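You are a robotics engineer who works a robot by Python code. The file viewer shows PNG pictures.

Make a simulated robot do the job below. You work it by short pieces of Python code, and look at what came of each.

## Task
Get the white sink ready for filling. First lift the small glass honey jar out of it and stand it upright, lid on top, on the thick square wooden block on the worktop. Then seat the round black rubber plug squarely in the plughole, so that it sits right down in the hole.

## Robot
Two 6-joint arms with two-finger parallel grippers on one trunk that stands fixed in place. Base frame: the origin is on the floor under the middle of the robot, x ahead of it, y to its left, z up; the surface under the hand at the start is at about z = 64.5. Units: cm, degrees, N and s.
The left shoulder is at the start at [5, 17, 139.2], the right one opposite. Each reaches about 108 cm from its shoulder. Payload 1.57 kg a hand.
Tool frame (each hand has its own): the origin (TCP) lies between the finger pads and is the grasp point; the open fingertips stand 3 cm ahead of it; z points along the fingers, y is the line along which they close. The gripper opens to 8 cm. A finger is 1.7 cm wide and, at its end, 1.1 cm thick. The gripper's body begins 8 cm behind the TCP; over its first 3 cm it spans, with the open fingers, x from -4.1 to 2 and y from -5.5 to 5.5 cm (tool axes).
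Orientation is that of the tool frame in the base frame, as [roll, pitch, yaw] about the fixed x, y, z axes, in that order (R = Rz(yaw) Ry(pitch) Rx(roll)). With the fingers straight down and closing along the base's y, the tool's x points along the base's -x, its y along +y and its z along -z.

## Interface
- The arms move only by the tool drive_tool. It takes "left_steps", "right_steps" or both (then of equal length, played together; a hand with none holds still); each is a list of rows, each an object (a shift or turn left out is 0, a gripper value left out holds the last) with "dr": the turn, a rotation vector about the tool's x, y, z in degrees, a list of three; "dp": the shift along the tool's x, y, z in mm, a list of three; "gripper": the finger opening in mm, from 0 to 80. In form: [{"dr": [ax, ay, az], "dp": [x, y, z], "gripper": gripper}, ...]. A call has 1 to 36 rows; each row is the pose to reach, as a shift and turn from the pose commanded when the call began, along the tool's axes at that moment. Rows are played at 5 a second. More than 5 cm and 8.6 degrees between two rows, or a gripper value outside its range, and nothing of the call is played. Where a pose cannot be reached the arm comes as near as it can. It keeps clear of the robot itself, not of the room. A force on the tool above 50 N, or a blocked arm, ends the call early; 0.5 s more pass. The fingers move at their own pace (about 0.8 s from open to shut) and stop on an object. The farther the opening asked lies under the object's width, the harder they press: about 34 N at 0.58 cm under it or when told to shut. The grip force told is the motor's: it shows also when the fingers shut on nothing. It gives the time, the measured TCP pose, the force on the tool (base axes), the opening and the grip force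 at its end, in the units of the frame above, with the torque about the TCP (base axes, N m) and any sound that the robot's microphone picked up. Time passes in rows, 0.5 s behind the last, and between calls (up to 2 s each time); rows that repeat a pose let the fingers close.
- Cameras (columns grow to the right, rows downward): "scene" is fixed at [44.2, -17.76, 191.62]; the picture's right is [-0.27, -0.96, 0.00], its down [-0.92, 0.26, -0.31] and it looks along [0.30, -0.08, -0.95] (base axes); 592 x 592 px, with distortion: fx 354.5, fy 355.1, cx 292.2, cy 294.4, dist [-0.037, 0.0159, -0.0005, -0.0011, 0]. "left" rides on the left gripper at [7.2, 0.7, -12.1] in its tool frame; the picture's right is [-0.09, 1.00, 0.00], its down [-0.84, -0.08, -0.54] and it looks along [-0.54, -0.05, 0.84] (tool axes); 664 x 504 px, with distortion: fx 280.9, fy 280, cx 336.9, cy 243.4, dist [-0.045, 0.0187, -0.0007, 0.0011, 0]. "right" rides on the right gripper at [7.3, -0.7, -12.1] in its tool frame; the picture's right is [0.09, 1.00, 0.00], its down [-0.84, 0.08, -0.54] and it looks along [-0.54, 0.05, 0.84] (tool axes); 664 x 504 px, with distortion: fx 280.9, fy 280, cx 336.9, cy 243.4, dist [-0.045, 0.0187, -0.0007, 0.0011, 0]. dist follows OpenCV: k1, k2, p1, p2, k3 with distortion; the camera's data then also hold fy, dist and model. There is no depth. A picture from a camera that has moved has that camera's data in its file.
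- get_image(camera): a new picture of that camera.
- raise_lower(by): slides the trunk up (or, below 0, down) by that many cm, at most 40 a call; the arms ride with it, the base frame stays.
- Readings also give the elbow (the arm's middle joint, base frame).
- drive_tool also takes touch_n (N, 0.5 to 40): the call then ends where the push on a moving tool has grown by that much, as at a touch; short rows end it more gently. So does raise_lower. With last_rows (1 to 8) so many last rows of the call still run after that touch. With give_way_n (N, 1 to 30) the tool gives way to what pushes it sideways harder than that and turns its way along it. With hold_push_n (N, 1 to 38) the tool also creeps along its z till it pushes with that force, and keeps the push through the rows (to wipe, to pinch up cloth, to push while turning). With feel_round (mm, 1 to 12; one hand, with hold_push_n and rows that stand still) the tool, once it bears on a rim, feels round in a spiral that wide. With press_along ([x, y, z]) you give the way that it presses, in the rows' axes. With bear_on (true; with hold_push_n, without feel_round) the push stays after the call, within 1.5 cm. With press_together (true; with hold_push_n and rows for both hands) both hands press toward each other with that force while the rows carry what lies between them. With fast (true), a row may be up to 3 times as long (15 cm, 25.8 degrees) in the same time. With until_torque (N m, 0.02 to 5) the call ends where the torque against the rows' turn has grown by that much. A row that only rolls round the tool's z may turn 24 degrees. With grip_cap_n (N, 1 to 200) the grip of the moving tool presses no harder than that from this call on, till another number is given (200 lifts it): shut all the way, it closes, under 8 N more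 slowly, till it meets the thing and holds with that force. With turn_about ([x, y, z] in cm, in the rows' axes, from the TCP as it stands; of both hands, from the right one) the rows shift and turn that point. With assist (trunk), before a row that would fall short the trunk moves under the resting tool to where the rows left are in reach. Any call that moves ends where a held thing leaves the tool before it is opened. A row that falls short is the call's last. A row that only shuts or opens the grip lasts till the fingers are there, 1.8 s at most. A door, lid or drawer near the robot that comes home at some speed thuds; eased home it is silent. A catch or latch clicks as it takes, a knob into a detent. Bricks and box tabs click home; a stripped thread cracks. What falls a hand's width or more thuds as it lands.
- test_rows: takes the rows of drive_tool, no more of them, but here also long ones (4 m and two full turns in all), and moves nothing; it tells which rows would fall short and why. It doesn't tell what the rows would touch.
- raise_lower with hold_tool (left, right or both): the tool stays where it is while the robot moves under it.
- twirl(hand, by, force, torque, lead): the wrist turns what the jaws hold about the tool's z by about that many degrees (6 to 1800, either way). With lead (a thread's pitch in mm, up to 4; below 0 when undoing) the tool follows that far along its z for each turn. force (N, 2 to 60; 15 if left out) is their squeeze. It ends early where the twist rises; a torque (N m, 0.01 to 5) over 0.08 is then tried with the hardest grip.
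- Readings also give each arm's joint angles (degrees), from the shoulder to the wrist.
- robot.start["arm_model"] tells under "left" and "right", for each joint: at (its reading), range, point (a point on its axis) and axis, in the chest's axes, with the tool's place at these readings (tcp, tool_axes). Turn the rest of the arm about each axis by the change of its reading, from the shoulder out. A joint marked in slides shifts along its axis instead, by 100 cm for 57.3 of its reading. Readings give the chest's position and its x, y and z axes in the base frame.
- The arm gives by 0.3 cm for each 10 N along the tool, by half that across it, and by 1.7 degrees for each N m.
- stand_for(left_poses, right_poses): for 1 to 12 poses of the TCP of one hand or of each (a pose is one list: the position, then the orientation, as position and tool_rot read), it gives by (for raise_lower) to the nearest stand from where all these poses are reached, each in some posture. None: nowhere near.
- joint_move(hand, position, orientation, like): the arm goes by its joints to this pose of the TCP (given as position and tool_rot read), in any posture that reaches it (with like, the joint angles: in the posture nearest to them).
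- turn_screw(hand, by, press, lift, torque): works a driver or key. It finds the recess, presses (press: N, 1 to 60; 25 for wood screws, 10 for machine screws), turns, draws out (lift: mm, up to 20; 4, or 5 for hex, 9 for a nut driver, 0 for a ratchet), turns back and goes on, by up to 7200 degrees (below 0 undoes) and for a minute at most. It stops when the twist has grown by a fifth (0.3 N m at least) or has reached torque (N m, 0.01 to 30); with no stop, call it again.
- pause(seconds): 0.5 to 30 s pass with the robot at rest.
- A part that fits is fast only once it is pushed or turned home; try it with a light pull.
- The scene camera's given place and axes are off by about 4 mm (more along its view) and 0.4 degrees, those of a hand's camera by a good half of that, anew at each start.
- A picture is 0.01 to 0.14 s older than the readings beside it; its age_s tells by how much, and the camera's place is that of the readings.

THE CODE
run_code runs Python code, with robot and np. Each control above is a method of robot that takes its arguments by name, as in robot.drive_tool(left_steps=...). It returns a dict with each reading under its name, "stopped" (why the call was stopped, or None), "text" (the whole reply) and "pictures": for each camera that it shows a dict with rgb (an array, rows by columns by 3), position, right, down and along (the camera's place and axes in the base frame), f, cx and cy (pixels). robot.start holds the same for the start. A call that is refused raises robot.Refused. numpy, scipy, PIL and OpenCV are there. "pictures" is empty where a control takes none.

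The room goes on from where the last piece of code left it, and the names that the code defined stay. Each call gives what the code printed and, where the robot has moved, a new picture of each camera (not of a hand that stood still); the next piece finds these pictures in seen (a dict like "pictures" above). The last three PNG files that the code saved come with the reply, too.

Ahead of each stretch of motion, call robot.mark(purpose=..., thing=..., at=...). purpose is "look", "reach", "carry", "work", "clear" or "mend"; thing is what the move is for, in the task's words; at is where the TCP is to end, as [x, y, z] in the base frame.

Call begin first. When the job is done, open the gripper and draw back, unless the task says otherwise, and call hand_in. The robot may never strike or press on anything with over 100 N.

Request:
begin()

```text
The code runs in /workdir/runs/start0.
time_s: 0.0
left_position: [79.43, 16.99, 117.08]
left_tool_rot: [179.9, 0.0, -179.9]
left_wrist_force: [-0.2, 0.4, 0.1]
left_ft_torque: [0.03, -0.02, 0.06]
left_opening: 8.01
left_finger_force: 0.0
left_joint angles: [0.0, 0.0, 9.8, 9.8, 0.0, -89.9, 0.0]
left_elbow: [69.02, 17.14, 139.43]
right_position: [49.13, -54.34, 117.08]
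right_tool_rot: [180.0, -0.1, -180.0]
right_wrist_force: [0.3, -0.3, 0.6]
right_ft_torque: [-0.01, 0.03, -0.04]
right_opening: 7.99
right_finger_force: 0.2
right_joint angles: [40.3, 0.0, 5.1, 5.1, 0.0, -90.0, -40.3]
right_elbow: [41.22, -47.72, 139.2]
trunk travel left (down, up): [-89.7, 7.3]
chest position: [0.25, -0.18, 139.25]
chest axes: [[1.0, 0.0, -0.0014], [0.0, 1.0, 0.0006], [0.0014, -0.0006, 1.0]]
at 0 s; pictures: scene, right, left
```

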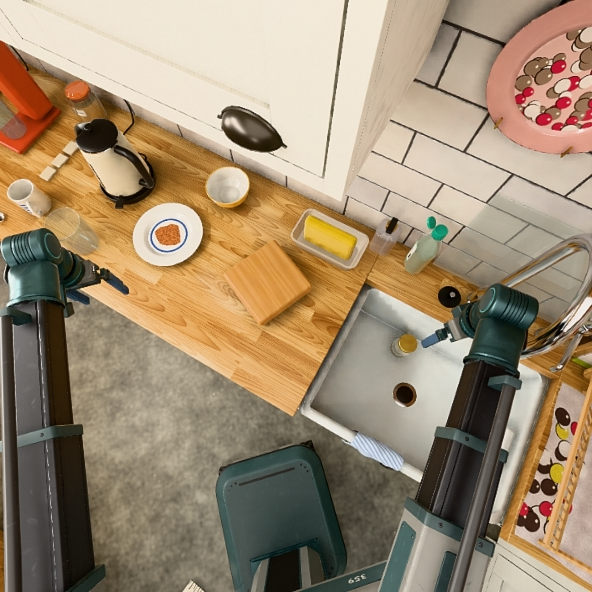

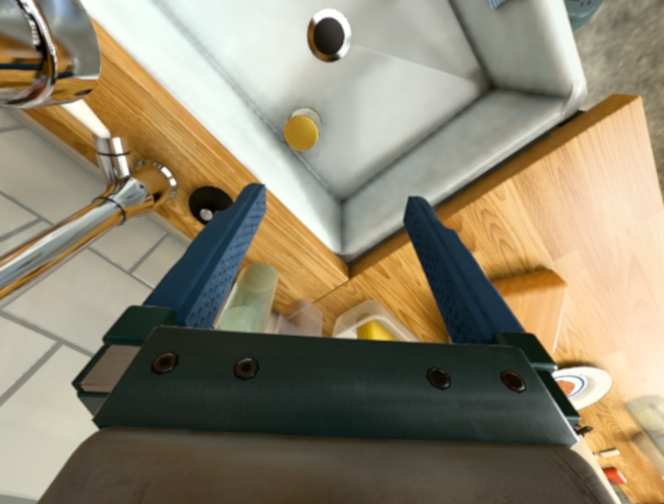

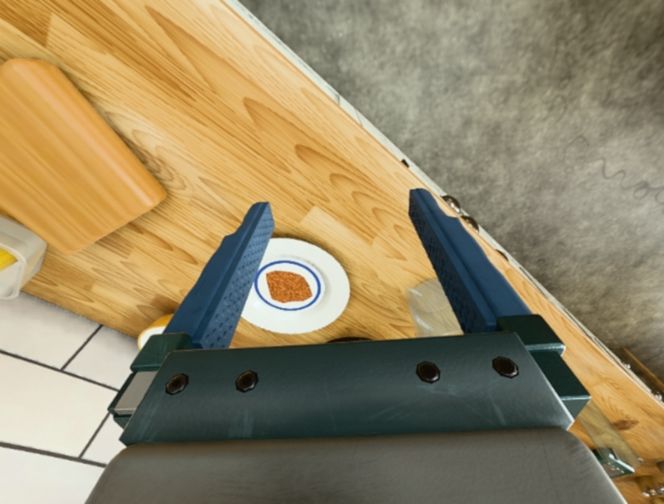

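```python
import cv2, json
from PIL import Image
S=robot.start
print(S.keys())
for k,v in S['pictures'].items():
    print(k,{a:b for a,b in v.items() if a!='rgb'})
print(json.dumps(S['arm_model'],default=lambda o:o.tolist()))
def crop(p,box,sc,name):
    im=Image.fromarray(np.asarray(p['rgb']).astype(np.uint8)).crop(box)
    im=im.resize((int(im.width*sc),int(im.height*sc)),Image.BICUBIC); im.save(name)
P0=S['pictures']
crop(P0['scene'],(280,180,592,520),3.5,'a.png')
crop(P0['right'],(120,0,420,300),4,'b.png')
crop(P0['scene'],(190,180,390,380),5,'c.png')
```

```text
dict_keys(['stopped', 'text', 'time_s', 'left_position', 'left_tool_rot', 'left_wrist_force', 'left_ft_torque', 'left_opening', 'left_finger_force', 'left_joint angles', 'left_elbow', 'right_position', 'right_tool_rot', 'right_wrist_force', 'right_ft_torque', 'right_opening', 'right_finger_force', 'right_joint angles', 'right_elbow', 'trunk travel left (down, up)', 'chest position', 'chest axes', 'pictures', 'arm_model'])
scene {'position': array([ 44.2 , -17.76, 191.62]), 'right': array([-0.2704, -0.9627,  0.    ]), 'down': array([-0.916 ,  0.2573, -0.3078]), 'along': array([ 0.2964, -0.0832, -0.9514]), 'f': 354.5, 'cx': 292.2, 'cy': 294.4, 'fy': 355.1, 'dist': array([-0.037 ,  0.0159, -0.0005, -0.0011,  0.    ]), 'model': 'radial', 'age_s': 0.104}
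right {'position': array([ 41.8 , -55.12, 129.26]), 'right': array([-9.240e-02,  9.957e-01, -8.000e-04]), 'down': array([0.8371, 0.0781, 0.5414]), 'along': array([ 0.5392,  0.0494, -0.8407]), 'f': 280.9, 'cx': 336.9, 'cy': 243.4, 'fy': 280.0, 'dist': array([-0.045 ,  0.0187, -0.0007,  0.0011,  0.    ]), 'model': 'radial', 'age_s': 0.103}
left {'position': array([ 72.15,  17.68, 129.26]), 'right': array([0.0915, 0.9958, 0.0024]), 'down': array([ 0.8368, -0.0783,  0.5418]), 'along': array([ 0.5397, -0.0476, -0.8405]), 'f': 280.9, 'cx': 336.9, 'cy': 243.4, 'fy': 280.0, 'dist': array([-0.045 ,  0.0187, -0.0007,  0.0011,  0.    ]), 'model': 'radial', 'age_s': 0.108}
{"left": {"at": [-0.01, 0.0, 9.79, 9.79, -0.04, -89.92, 0.02], "range": [[-107.0, 107.0], [0.0, 0.0], [0.0, 14.0], [0.0, 14.0], [-164.0, 164.0], [-115.0, 115.0], [-172.0, 172.0]], "point": [[4.83, 17.07, -10.93], [4.81, 17.08, 0.07], [49.9, 17.07, 0.13], [68.99, 17.07, 0.16], [68.99, 17.07, 0.16], [78.99, 17.07, 0.17], [79.01, 17.07, -6.33]], "axis": [[-0.0014, 0.0006, 1.0], [0.0, 0.0, 0.0], [1.0, -0.0001, 0.0014], [1.0, -0.0001, 0.0014], [-1.0, 0.0001, -0.0014], [-0.0001, -1.0, -0.0001], [-0.0027, -0.0001, 1.0]], "slides": [false, false, true, true, false, false, false], "tcp": [79.05, 17.07, -21.83], "tool_axes": [[-1.0, -0.0002, -0.0027], [-0.0003, 1.0, 0.0001], [0.0027, 0.0001, -1.0]]}, "right": {"at": [40.3, 0.01, 5.05, 5.05, 0.01, -89.99, -40.31], "range": [[-107.0, 107.0], [0.0, 0.0], [0.0, 14.0], [0.0, 14.0], [-164.0, 164.0], [-115.0, 115.0], [-172.0, 172.0]], "point": [[4.83, -16.93, -10.91], [4.81, -16.92, 0.09], [32.89, -40.74, 0.14], [41.14, -47.73, 0.16], [41.14, -47.73, 0.16], [48.76, -54.2, 0.17], [48.77, -54.21, -6.33]], "axis": [[0.0014, -0.0006, -1.0], [0.0, 0.0, 0.0], [0.7626, -0.6468, 0.0014],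 [0.7626, -0.6468, 0.0014], [0.7626, -0.6468, 0.0014], [-0.6468, -0.7626, -0.0006], [0.0016, -0.0006, -1.0]], "slides": [false, false, true, true, false, false, false], "tcp": [48.8, -54.21, -21.83], "tool_axes": [[-1.0, 0.0, -0.0016], [0.0, 1.0, -0.0006], [0.0016, -0.0006, -1.0]]}}
at 0 s; pictures: a.png, b.png, c.png
```

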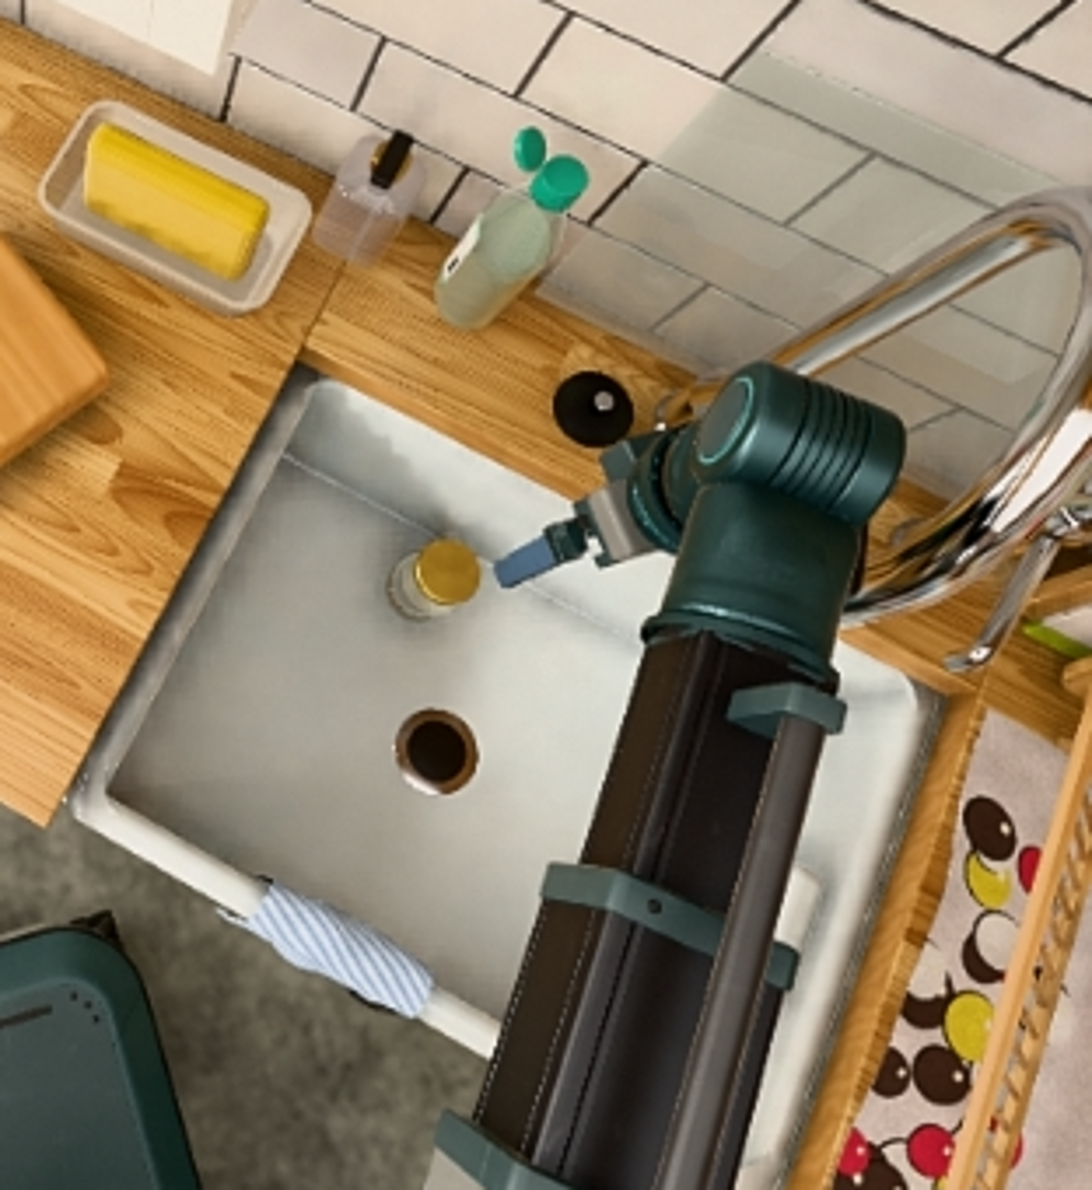

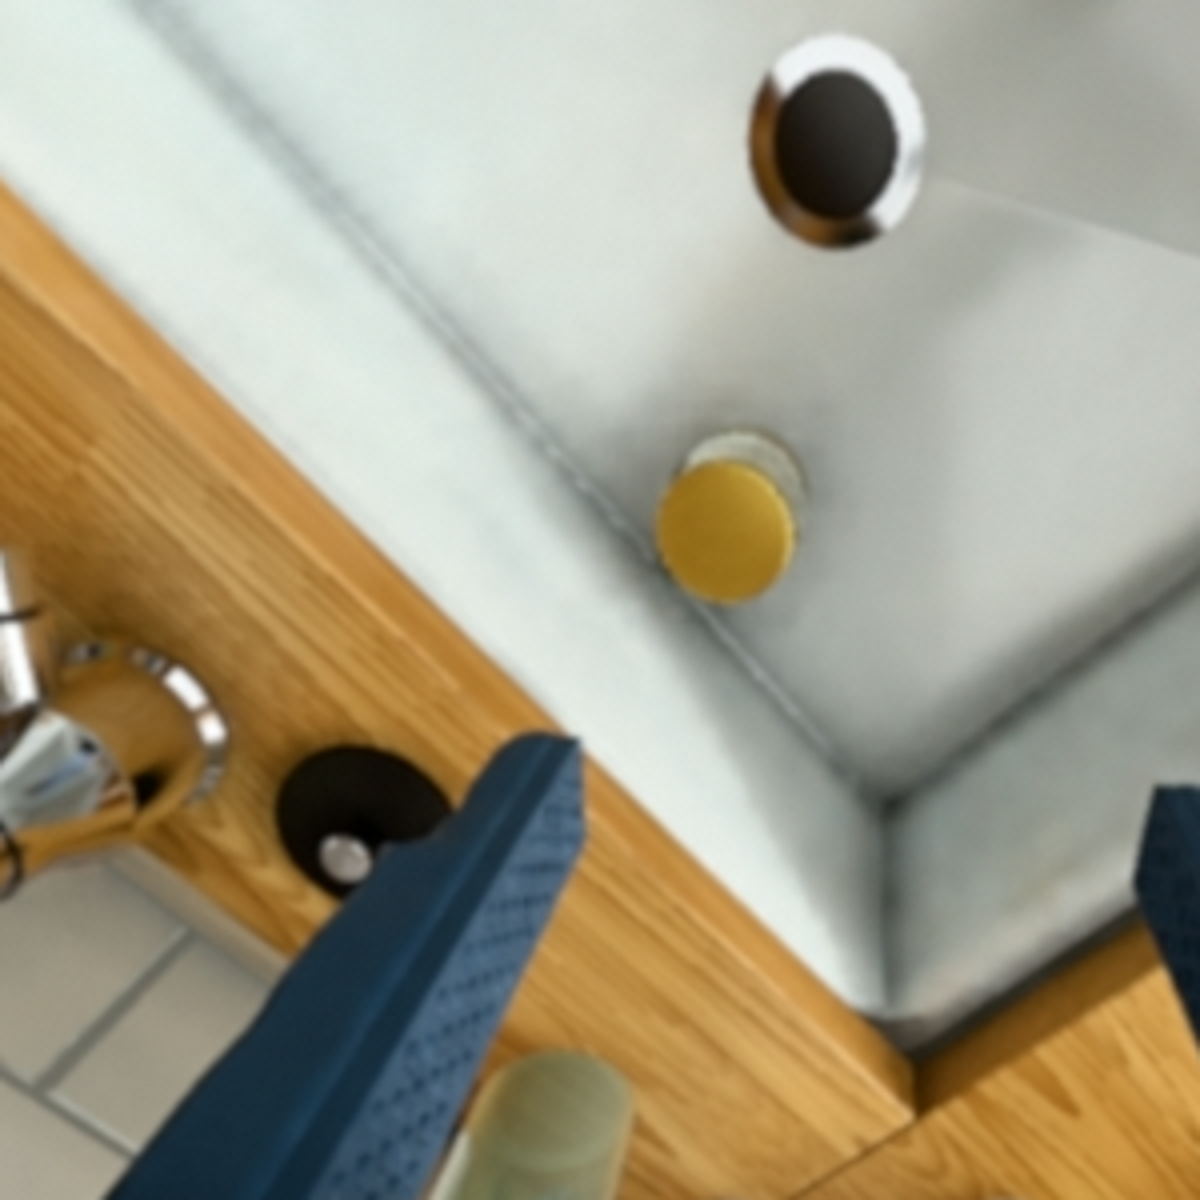

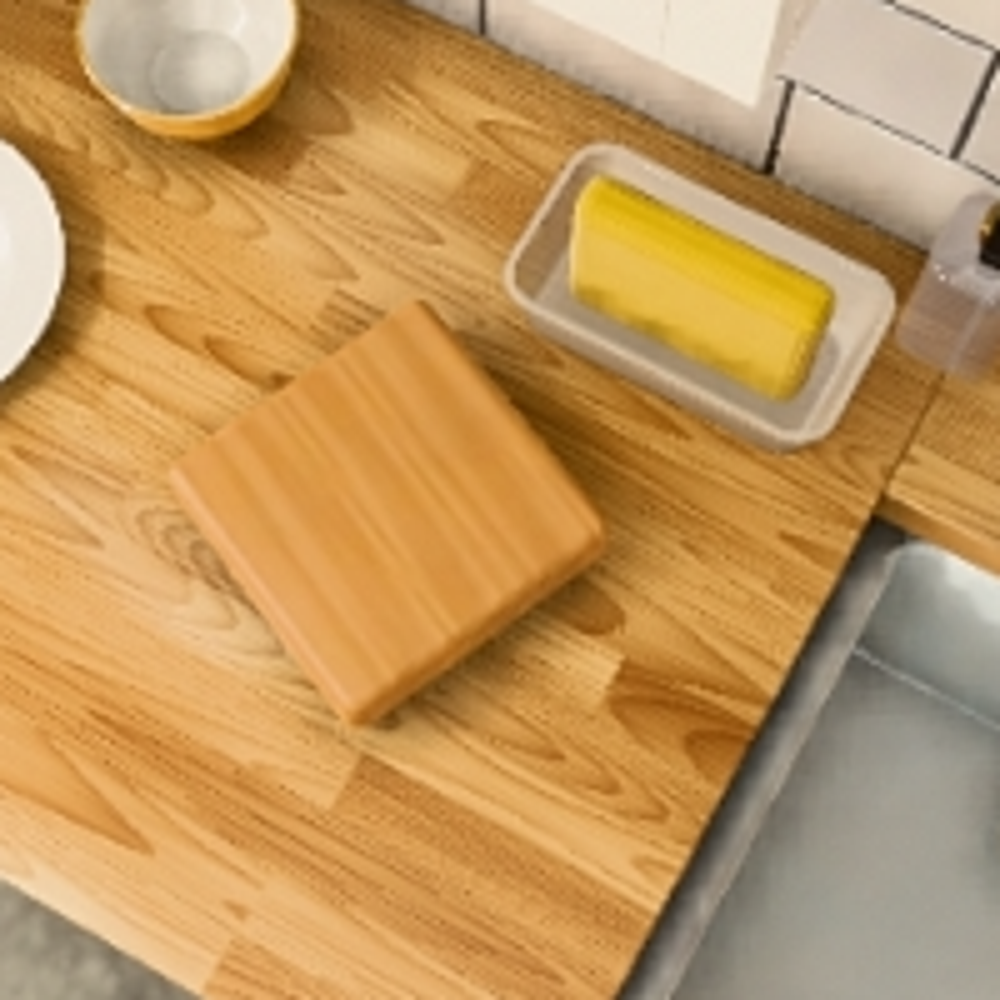

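```python
from scipy.spatial.transform import Rotation as Rot
np.set_printoptions(precision=2,suppress=True,linewidth=160)
def Kof(p): return np.array([[p['f'],0,p['cx']],[0,p['fy'],p['cy']],[0,0,1.]])
def Rof(p): return np.array([p['right'],p['down'],p['along']])
def ray(p,uv):
    x=cv2.undistortPointsIter(np.array([[uv]],float),Kof(p),np.array(p['dist'],float),None,None,(3,50,1e-9))[0,0]
    d=Rof(p).T@np.array([x[0],x[1],1]); return np.array(p['position'],float),d/np.linalg.norm(d)
def onz(p,uv,z):
    o,d=ray(p,uv); return o+d*(z-o[2])/d[2]
def proj(p,X):
    X=np.atleast_2d(np.array(X,float)); Xc=(X-p['position'])@Rof(p).T
    return cv2.projectPoints(Xc,np.zeros(3),np.zeros(3),Kof(p),np.array(p['dist'],float))[0][:,0]
def tri(*obs):
    A=np.zeros((3,3));b=np.zeros(3);rs=[ray(p,uv) for p,uv in obs]
    for o,d in rs:
        M=np.eye(3)-np.outer(d,d);A+=M;b+=M@o
    X=np.linalg.solve(A,b)
    return X,[round(float(np.linalg.norm(np.cross(X-o,d))),2) for o,d in rs]
sc,rc,lc=P0['scene'],P0['right'],P0['left']
A=lambda x,y:(280+x/3.5-.5,180+y/3.5-.5)
B=lambda x,y:(120+x/4-.5,y/4-.5)
C=lambda x,y:(190+x/5-.5,180+y/5-.5)
print('lid',tri((sc,A(447,571)),(rc,B(725,532))))
print('hole',tri((sc,A(436,751)),(rc,B(837,142))))
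print('knob',tri((sc,A(603,401)),(rc,B(346,858))))
print('plug',tri((sc,A(593,409)),(rc,B(366,823))))
print('worktop inner corner',tri((sc,A(303,346)),(rc,B(916,1118))))
print('worktop front corner',tri((sc,A(47,826)),(rc,(640,96))))
print('sink floor corner',tri((sc,A(285,455)),(rc,B(886,810))))
print('sink floor corner2',tri((sc,A(108,790)),(rc,(492,88))))
crop(lc,(0,20,240,300),4,'a.png')
crop(rc,(440,200,664,420),4,'b.png')
crop(rc,(0,0,260,330),3.5,'c.png')
```

```text
lid (array([ 53.93, -61.3 ,  71.74]), [0.32, 0.32])
hole (array([ 37.51, -57.18,  62.59]), [0.65, 0.65])
knob (array([ 62.69, -73.04,  91.1 ]), [0.25, 0.25])
plug (array([ 62.85, -73.63,  87.76]), [0.18, 0.18])
worktop inner corner (array([ 74.82, -49.96,  89.57]), [0.01, 0.01])
worktop front corner (array([ 41.93, -17.48,  90.66]), [0.55, 0.55])
sink floor corner (array([ 70.86, -51.61,  65.13]), [0.24, 0.24])
sink floor corner2 (array([ 43.11, -24.  ,  66.03]), [0.54, 0.54])
at 0 s; pictures: a.png, b.png, c.png
```

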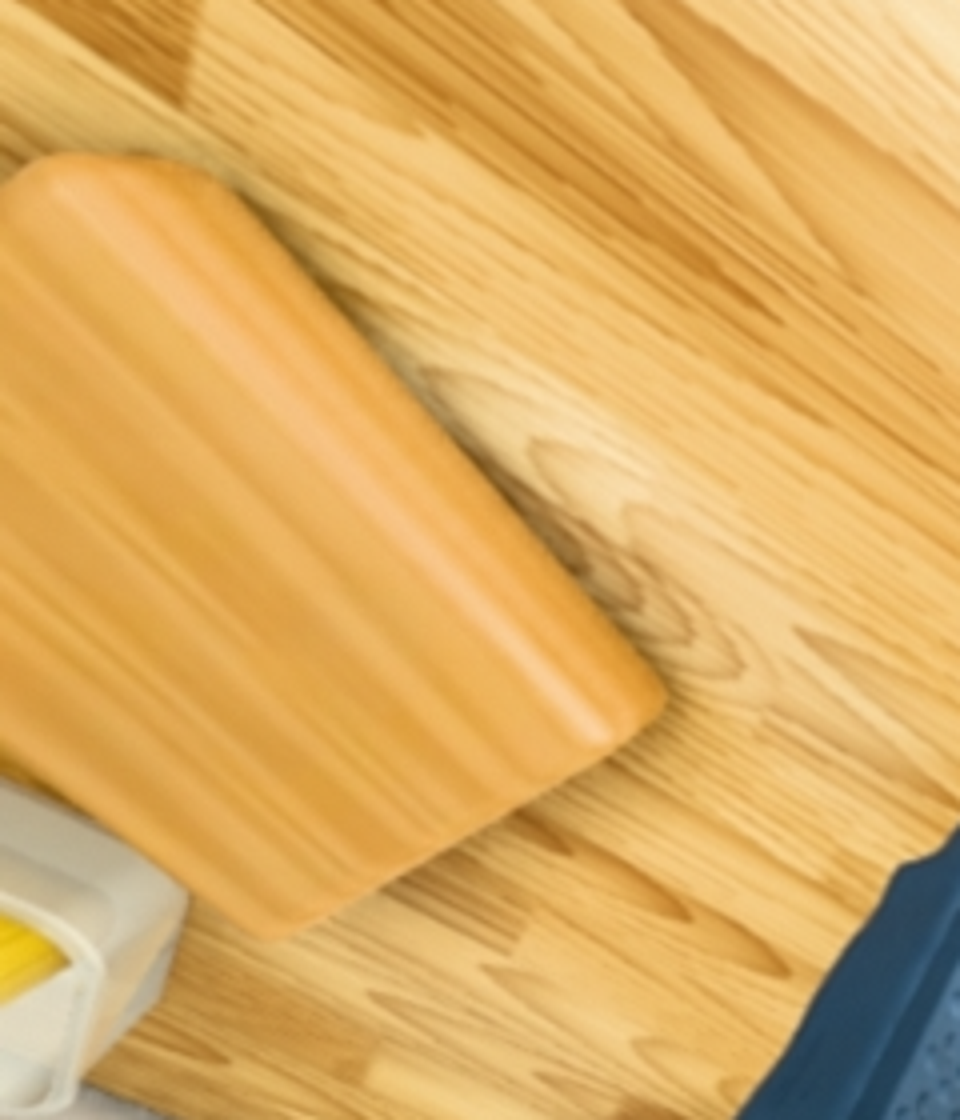

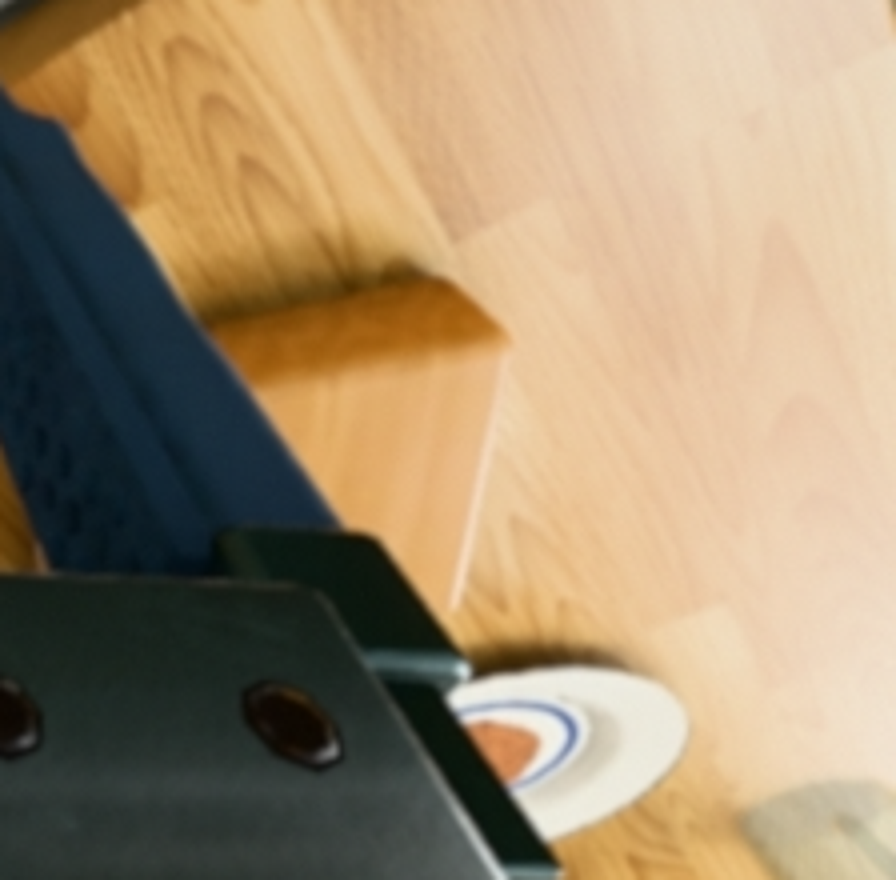

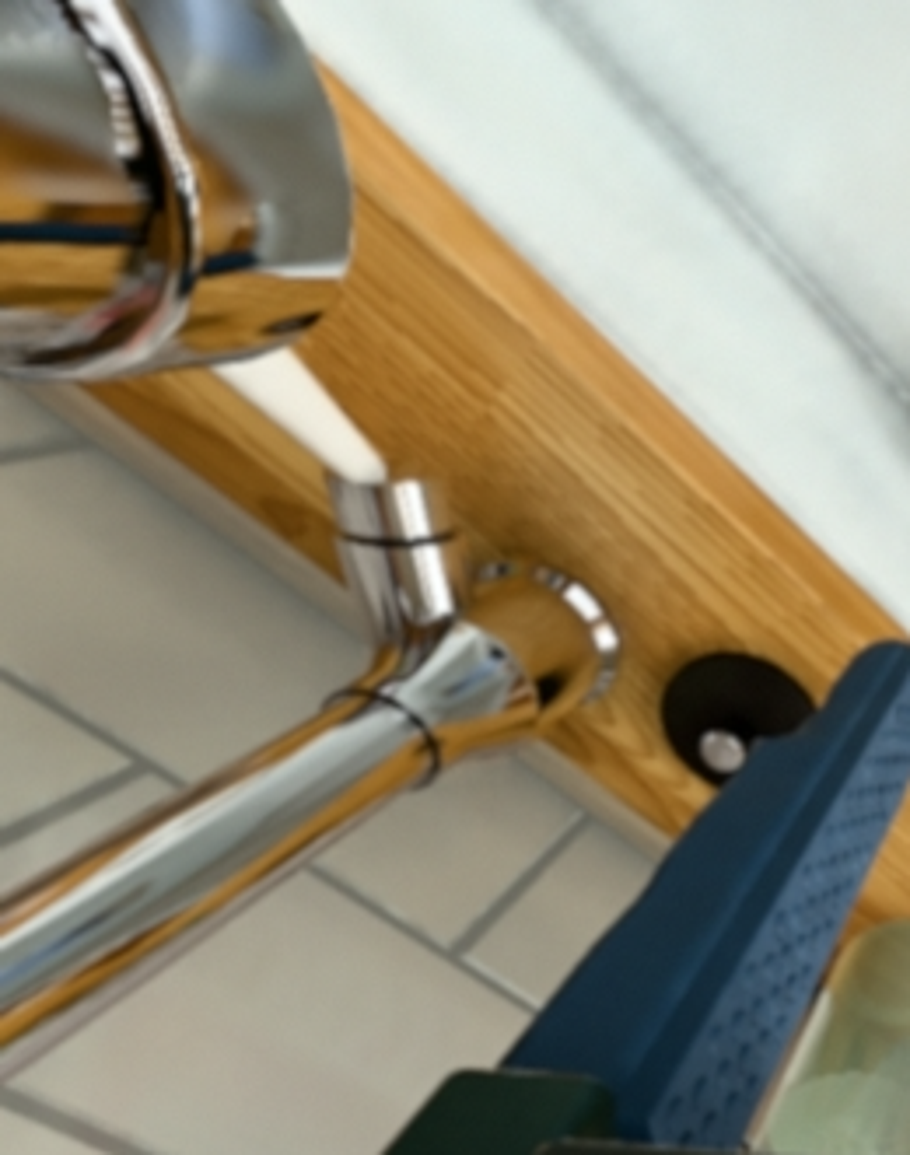

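```python
for dz in (10,20,30,50,100,300):
    r=robot.test_rows(right_steps=[{'dp':[0,0,dz]}]); print(dz,r['text'])
r=robot.test_rows(right_steps=[{'dp':[0,0,40*i]} for i in range(1,8)],left_steps=[{'dp':[0,0,40*i]} for i in range(1,8)]); print(r['text'])
print(robot.stand_for(right_poses=[[37.5,-57,69,180,0,180]]))
La=lambda x,y:(x/4-.5,20+y/4-.5)
Rb=lambda x,y:(440+x/4-.5,200+y/4-.5)
print('block near',tri((sc,C(350,712)),(rc,Rb(508,345)),(lc,La(50,175))))
print('block left',tri((sc,C(175,470)),(lc,La(600,742))))
print('block far',tri((sc,C(418,300)),(lc,La(268,938))))
print('plate',tri((sc,(167.5,234.5)),(lc,(289,286))))
crop(sc,(400,220,592,420),5,'a.png')
crop(sc,(280,380,540,592),4,'b.png')
crop(rc,(440,0,664,180),5,'c.png')
```

```text
10 right hand would fall short: row 1 (row 1: the arm can't take that pose from this posture; short by 1.0 cm and 0.0 degrees; no clear posture reaches the last pose from here; with assist the robot looks for a place from which the rows are in reach)
20 right hand would fall short: row 1 (row 1: the arm can't take that pose from this posture; short by 2.0 cm and 0.0 degrees; no clear posture reaches the last pose from here; with assist the robot looks for a place from which the rows are in reach)
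30 right hand would fall short: row 1 (row 1: the arm can't take that pose from this posture; short by 2.9 cm and 0.0 degrees; no clear posture reaches the last pose from here; with assist the robot looks for a place from which the rows are in reach)
50 right hand would fall short: row 1 (row 1: the arm can't take that pose from this posture; short by 4.9 cm and 0.0 degrees; the last pose is in reach with the trunk moved by -5.0 cm; with assist the robot looks for a place from which the rows are in reach)
100 right hand would fall short: row 1 (row 1: the arm can't take that pose from this posture; short by 9.9 cm and 0.0 degrees; the last pose is in reach with the trunk moved by -10.0 cm; with assist the robot looks for a place from which the rows are in reach)
300 right hand would fall short: row 1 (row 1: the arm can't take that pose from this posture; short by 29.9 cm and 0.0 degrees; the last pose is in reach with the trunk moved by -30.0 cm; with assist the robot looks for a place from which the rows are in reach)
left hand would fall short: row 1, 2, 3, 4, 5, 6, 7 (row 1: the arm can't take that pose from this posture; short by 3.9 cm and 0.0 degrees; no clear posture reaches the last pose from here; with assist the robot looks for a place from which the rows are in reach)
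right hand would fall short: row 1, 2, 3, 4, 5, 6, 7 (row 1: the arm can't take that pose from this posture; short by 3.9 cm and 0.0 degrees; no clear posture reaches the last pose from here; with assist the robot looks for a place from which the rows are in reach)
{'stopped': None, 'text': 'by: None', 'by': None, 'pictures': {}}
block near (array([ 68.68, -15.25,  95.46]), [0.2, 0.4, 0.22])
block left (array([85.66, -8.91, 95.14]), [0.09, 0.09])
block far (array([ 92.27, -25.35,  95.29]), [0.16, 0.16])
plate (array([105.34,   6.06,  90.85]), [0.14, 0.14])
at 0 s; pictures: scene, a.png, b.png, c.png
```

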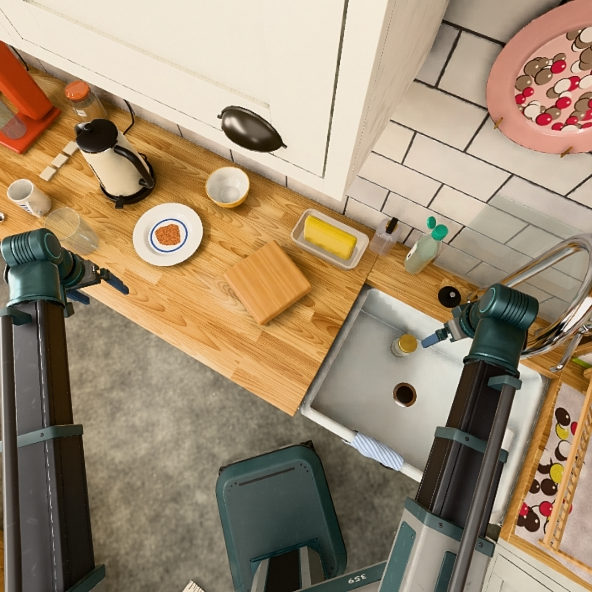

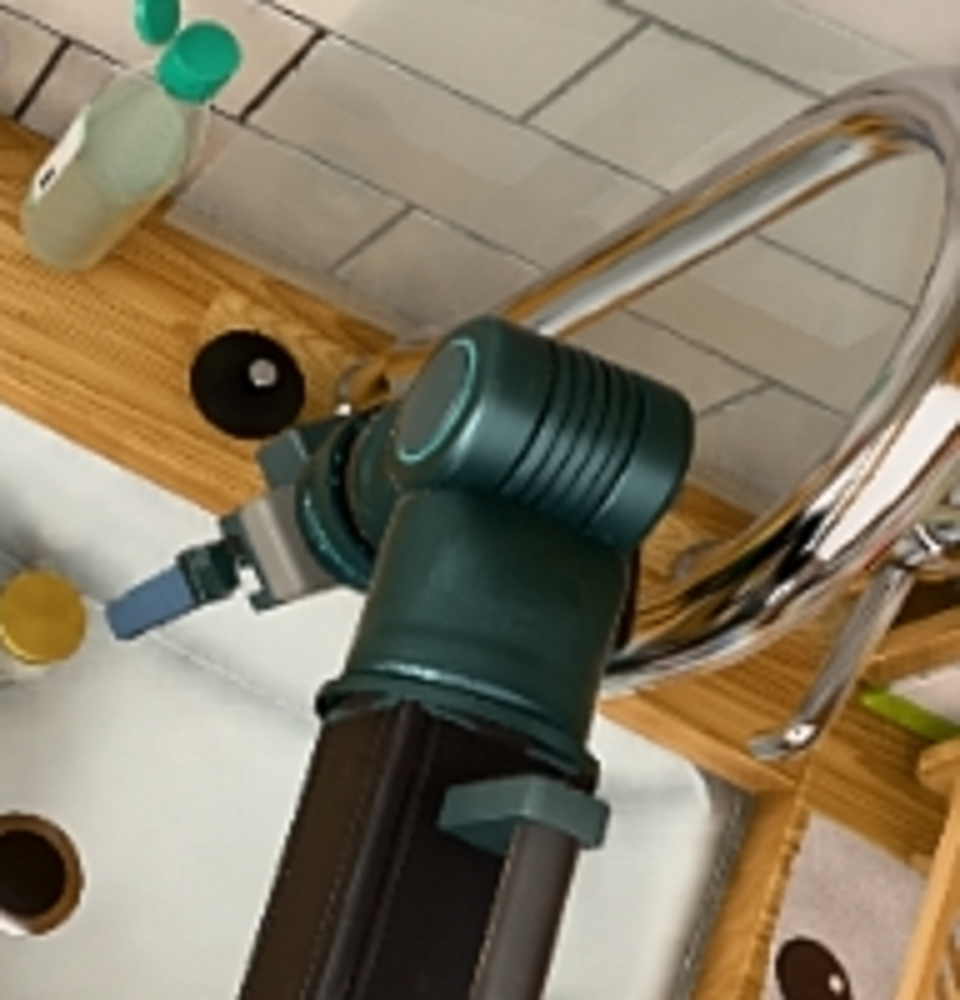

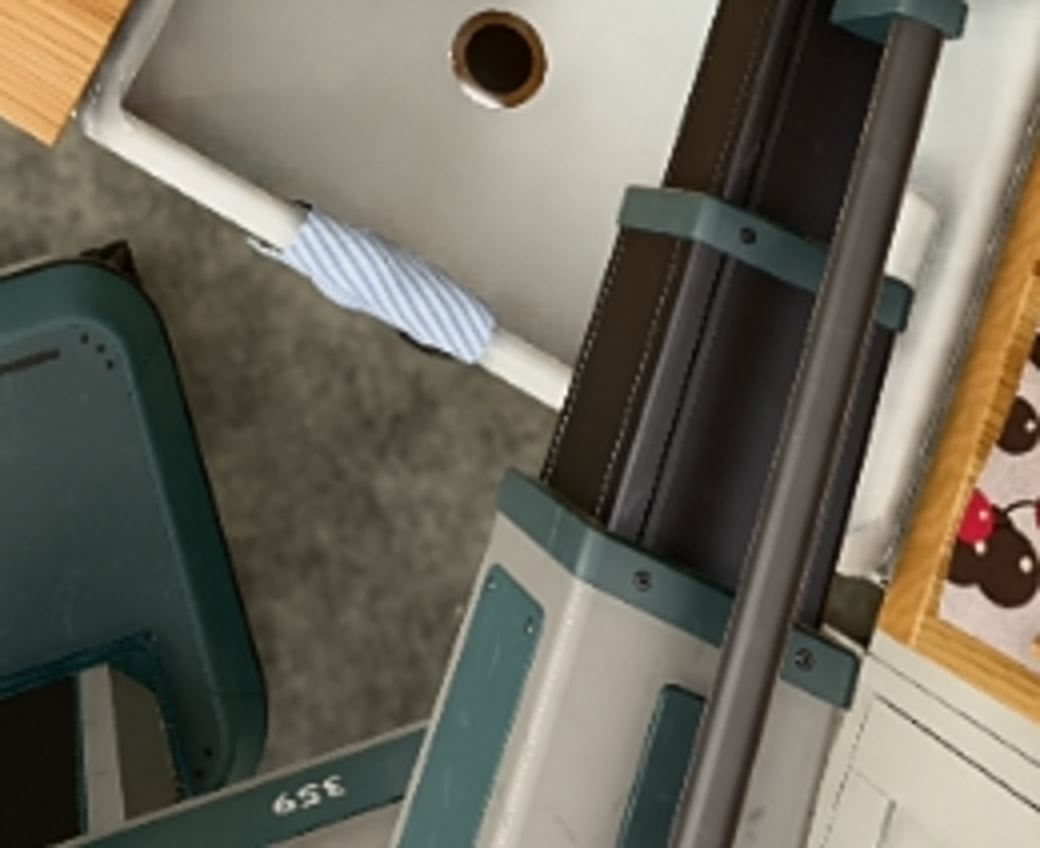

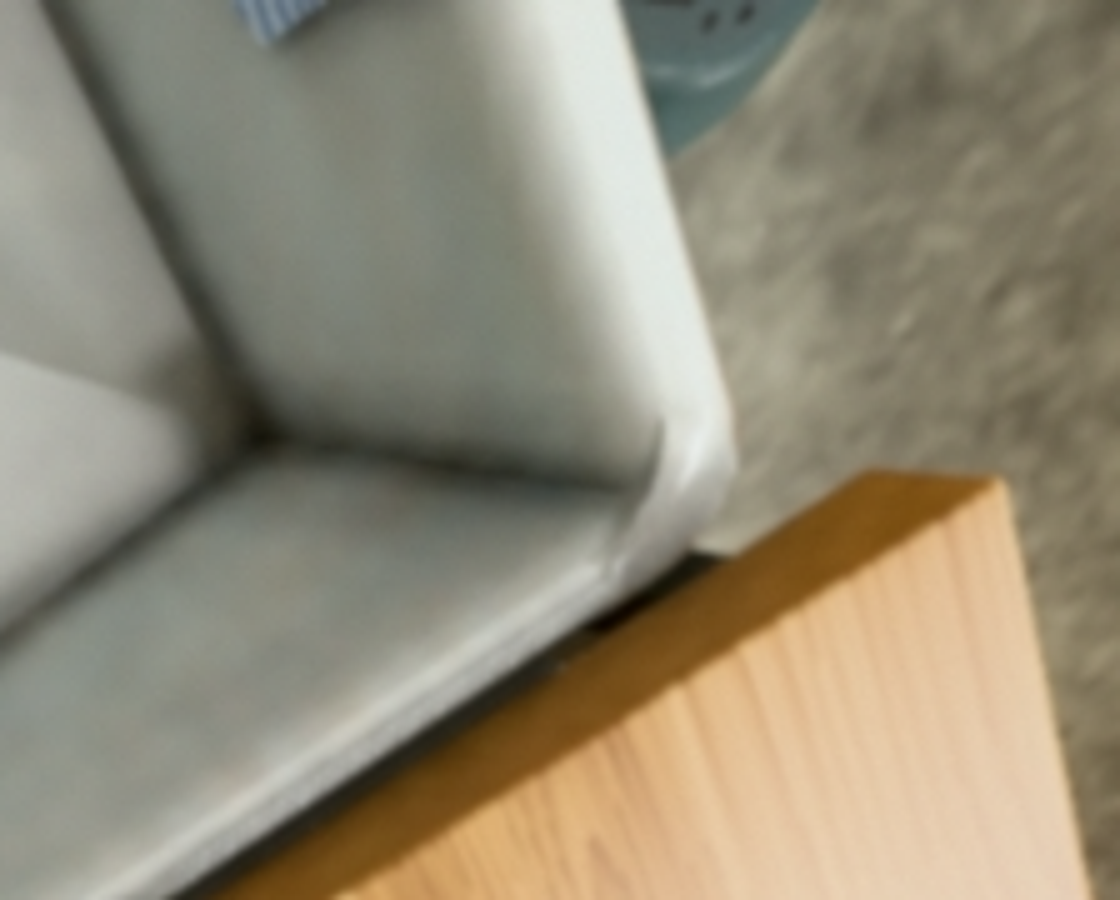

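```python
for z in (100,90,80,76,72,68):
    print(z,robot.stand_for(right_poses=[[37.5,-57,z,180,0,180]])['text'],robot.stand_for(right_poses=[[54,-61,z,180,0,180]])['text'])
Sb=lambda x,y:(280+x/4-.5,380+y/4-.5)
Rc=lambda x,y:(440+x/5-.5,y/5-.5)
Sa=lambda x,y:(400+x/5-.5,220+y/5-.5)
Rt=lambda x,y:(x/3.5-.5,y/3.5-.5)
print('wt corner',tri((sc,Sb(54,146)),(rc,Rc(1003,478))))
print('rim corner',tri((sc,Sb(98,118)),(rc,Rc(690,470))))
# counter frame from right cam
c1=onz(rc,Rc(1003,478),90); c2=onz(rc,B(916,1118),90); print(c1,c2)
n=(c2-c1)/np.linalg.norm(c2-c1); t=np.array([n[1],-n[0],0]); print(n,t,np.degrees(np.arctan2(n[1],n[0])))
nt=lambda X:np.array([np.dot(X,n),np.dot(X,t),X[2]])
print('corner',nt(c1),nt(c2))
for z in (88,87,86,85): print('wt underside',z,nt(onz(rc,Rc(866,470),z)))
print('floor corner',nt(onz(rc,Rc(265,435),65)),nt(onz(rc,B(886,810),65)))
for z in (86,85,84,83,82,80): print('rim inner',z,nt(onz(rc,Rc(640,495),z)),'outer',nt(onz(rc,Rc(670,170),z)),'scene rim',nt(onz(sc,Sb(200,200),z)),nt(onz(sc,Sb(215,165),z)))
print('towel',nt(onz(sc,Sb(295,235),85)),nt(onz(sc,Sb(485,345),85)))
print('shoulder',nt(np.array([5,-17.1,139])))
print('hole',onz(rc,B(837,142),64.5),nt(onz(rc,B(837,142),64.5)),onz(sc,A(436,751),64.5))
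print('hole dia',np.linalg.norm(onz(rc,B(775,145),64.5)-onz(rc,B(897,145),64.5)),np.linalg.norm(onz(rc,B(750,145),64.5)-onz(rc,B(925,145),64.5)))
print('lid',onz(rc,B(725,532),72),nt(onz(rc,B(725,532),72)),np.linalg.norm(onz(rc,B(657,532),72)-onz(rc,B(794,532),72)))
print('plug',onz(rc,B(366,823),90.5),nt(onz(rc,B(366,823),90.5)),onz(sc,A(593,409),90.5), np.linalg.norm(onz(sc,Sa(190,384),91)-onz(sc,Sa(305,384),91)))
print('tap base',nt(onz(rc,Rt(530,645),90.3)))
o,d=ray(rc,Rt(0,975)); 
for s in (20,25,30,35): print('riser',nt(o+s*d))
for uv in (Rt(150,150),Rt(350,200),Rt(100,378)):
    o,d=ray(rc,uv)
    print('spout',[nt(o+s*d) for s in (8,11,14,17)])
for z in (120,125,130,135,140): print('scene tap',z,nt(onz(sc,Sa(620,670),z)),nt(onz(sc,Sa(800,560),z)),nt(onz(sc,Sa(930,100),z)))
print('wrist',nt(np.array(S['right_position'])),nt(rc['position']))
print('wrist housing',nt(onz(sc,Sa(435,400),139.2)),nt(onz(sc,Sa(690,420),141)))
```

```text
100 by: None by: None
90 by: None by: None
80 by: None by: None
76 by: None by: None
72 by: None by: None
68 by: None by: None
wt corner (array([ 41.81, -17.47,  90.59]), [0.53, 0.53])
rim corner (array([ 42.51, -21.  ,  85.09]), [0.72, 0.72])
[ 41.28 -16.89  90.  ] [ 74.45 -50.01  90.  ]
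[ 0.71 -0.71  0.  ] [-0.71 -0.71  0.  ] -44.95403034831724
corner [ 41.14 -17.21  90.  ] [ 88.02 -17.21  90.  ]
wt underside 88 [ 42.43 -16.05  88.  ]
wt underside 87 [ 41.8  -16.67  87.  ]
wt underside 86 [ 41.16 -17.29  86.  ]
wt underside 85 [ 40.53 -17.91  85.  ]
floor corner [ 46.53 -13.28  65.  ] [ 86.39 -13.53  65.  ]
rim inner 86 [ 46.15 -13.94  86.  ] outer [43.48 -6.73 86.  ] scene rim [44.08 -6.8  86.  ] [46.66 -6.96 86.  ]
rim inner 85 [ 45.64 -14.48  85.  ] outer [42.9 -7.1 85. ] scene rim [44.09 -6.69 85.  ] [46.69 -6.85 85.  ]
rim inner 84 [ 45.12 -15.02  84.  ] outer [42.32 -7.48 84.  ] scene rim [44.09 -6.58 84.  ] [46.72 -6.74 84.  ]
rim inner 83 [ 44.6  -15.56  83.  ] outer [41.74 -7.85 83.  ] scene rim [44.09 -6.47 83.  ] [46.74 -6.63 83.  ]
rim inner 82 [ 44.09 -16.1   82.  ] outer [41.16 -8.23 82.  ] scene rim [44.09 -6.36 82.  ] [46.77 -6.52 82.  ]
rim inner 80 [ 43.05 -17.19  80.  ] outer [40.   -8.97 80.  ] scene rim [44.1  -6.13 80.  ] [46.82 -6.29 80.  ]
towel [45.27  0.23 85.  ] [45.26 14.95 85.  ]
shoulder [ 15.62   8.57 139.  ]
hole [ 37.01 -57.18  64.5 ] [66.59 14.32 64.5 ] [ 38.24 -56.52  64.5 ]
hole dia 5.735144253193244 8.226977910695771
lid [ 53.58 -61.14  72.  ] [81.11  5.41 72.  ] 6.667204965420049
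plug [ 61.54 -72.59  90.5 ] [94.84  7.89 90.5 ] [ 62.31 -71.96  90.5 ] 7.001903966210696
tap base [99.03 15.83 90.3 ]
riser [ 85.66  13.13 119.61]
riser [ 89.94  14.05 117.2 ]
riser [ 94.22  14.96 114.78]
riser [ 98.5   15.88 112.37]
spout [array([ 72.32,  13.11, 123.23]), array([ 73.75,  14.48, 120.97]), array([ 75.17,  15.84, 118.71]), array([ 76.6 ,  17.21, 116.45])]
spout [array([ 72.  ,  12.6 , 122.77]), array([ 73.3 ,  13.78, 120.33]), array([ 74.6 ,  14.95, 117.9 ]), array([ 75.91,  16.13, 115.47])]
spout [array([ 73.3 ,  12.64, 123.68]), array([ 75.09,  13.83, 121.59]), array([ 76.88,  15.02, 119.49]), array([ 78.68,  16.2 , 117.4 ])]
scene tap 120 [ 76.1   17.51 120.  ] [ 84.27  22.8  120.  ] [108.27  22.08 120.  ]
scene tap 125 [ 73.85  14.98 125.  ] [ 81.44  19.9  125.  ] [103.77  19.24 125.  ]
scene tap 130 [ 71.6   12.46 130.  ] [ 78.62  17.01 130.  ] [ 99.27  16.4  130.  ]
scene tap 135 [ 69.34   9.93 135.  ] [ 75.8   14.11 135.  ] [ 94.77  13.55 135.  ]
scene tap 140 [ 67.09   7.41 140.  ] [ 72.97  11.22 140.  ] [ 90.28  10.71 140.  ]
wrist [ 73.16   3.74 117.08] [ 68.53   9.47 129.26]
wrist housing [ 72.75  -0.01 139.2 ] [ 74.99   6.43 141.  ]
at 0 s; pictures: scene
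```

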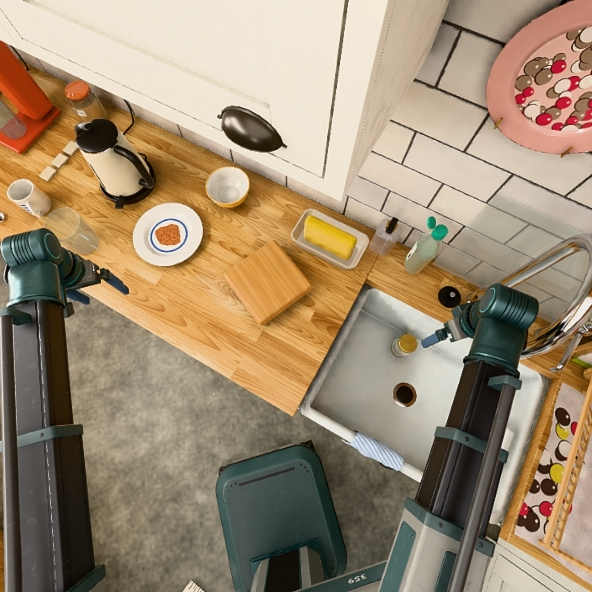

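```python
for z in (102.08,77.08,72.08,67.08):
    print(z,robot.stand_for(right_poses=[[37.5,-57,z,180,0,180]])['text'])
ims=[robot.get_image(camera='scene')['pictures']['scene'] for i in range(6)]
scm=dict(ims[0]); scm['rgb']=np.mean([i['rgb'] for i in ims],0)
g=dict(scm); g['rgb']=255*(scm['rgb']/255)**0.6
crop(g,(370,400,540,592),6,'a.png')
crop(g,(420,270,560,420),7,'b.png')
crop(g,(0,215,150,592),3,'c.png')
```

```text
102.08 by: None
77.08 by: None
72.08 by: None
67.08 by: None
at 0 s; pictures: scene, a.png, b.png, c.png
```

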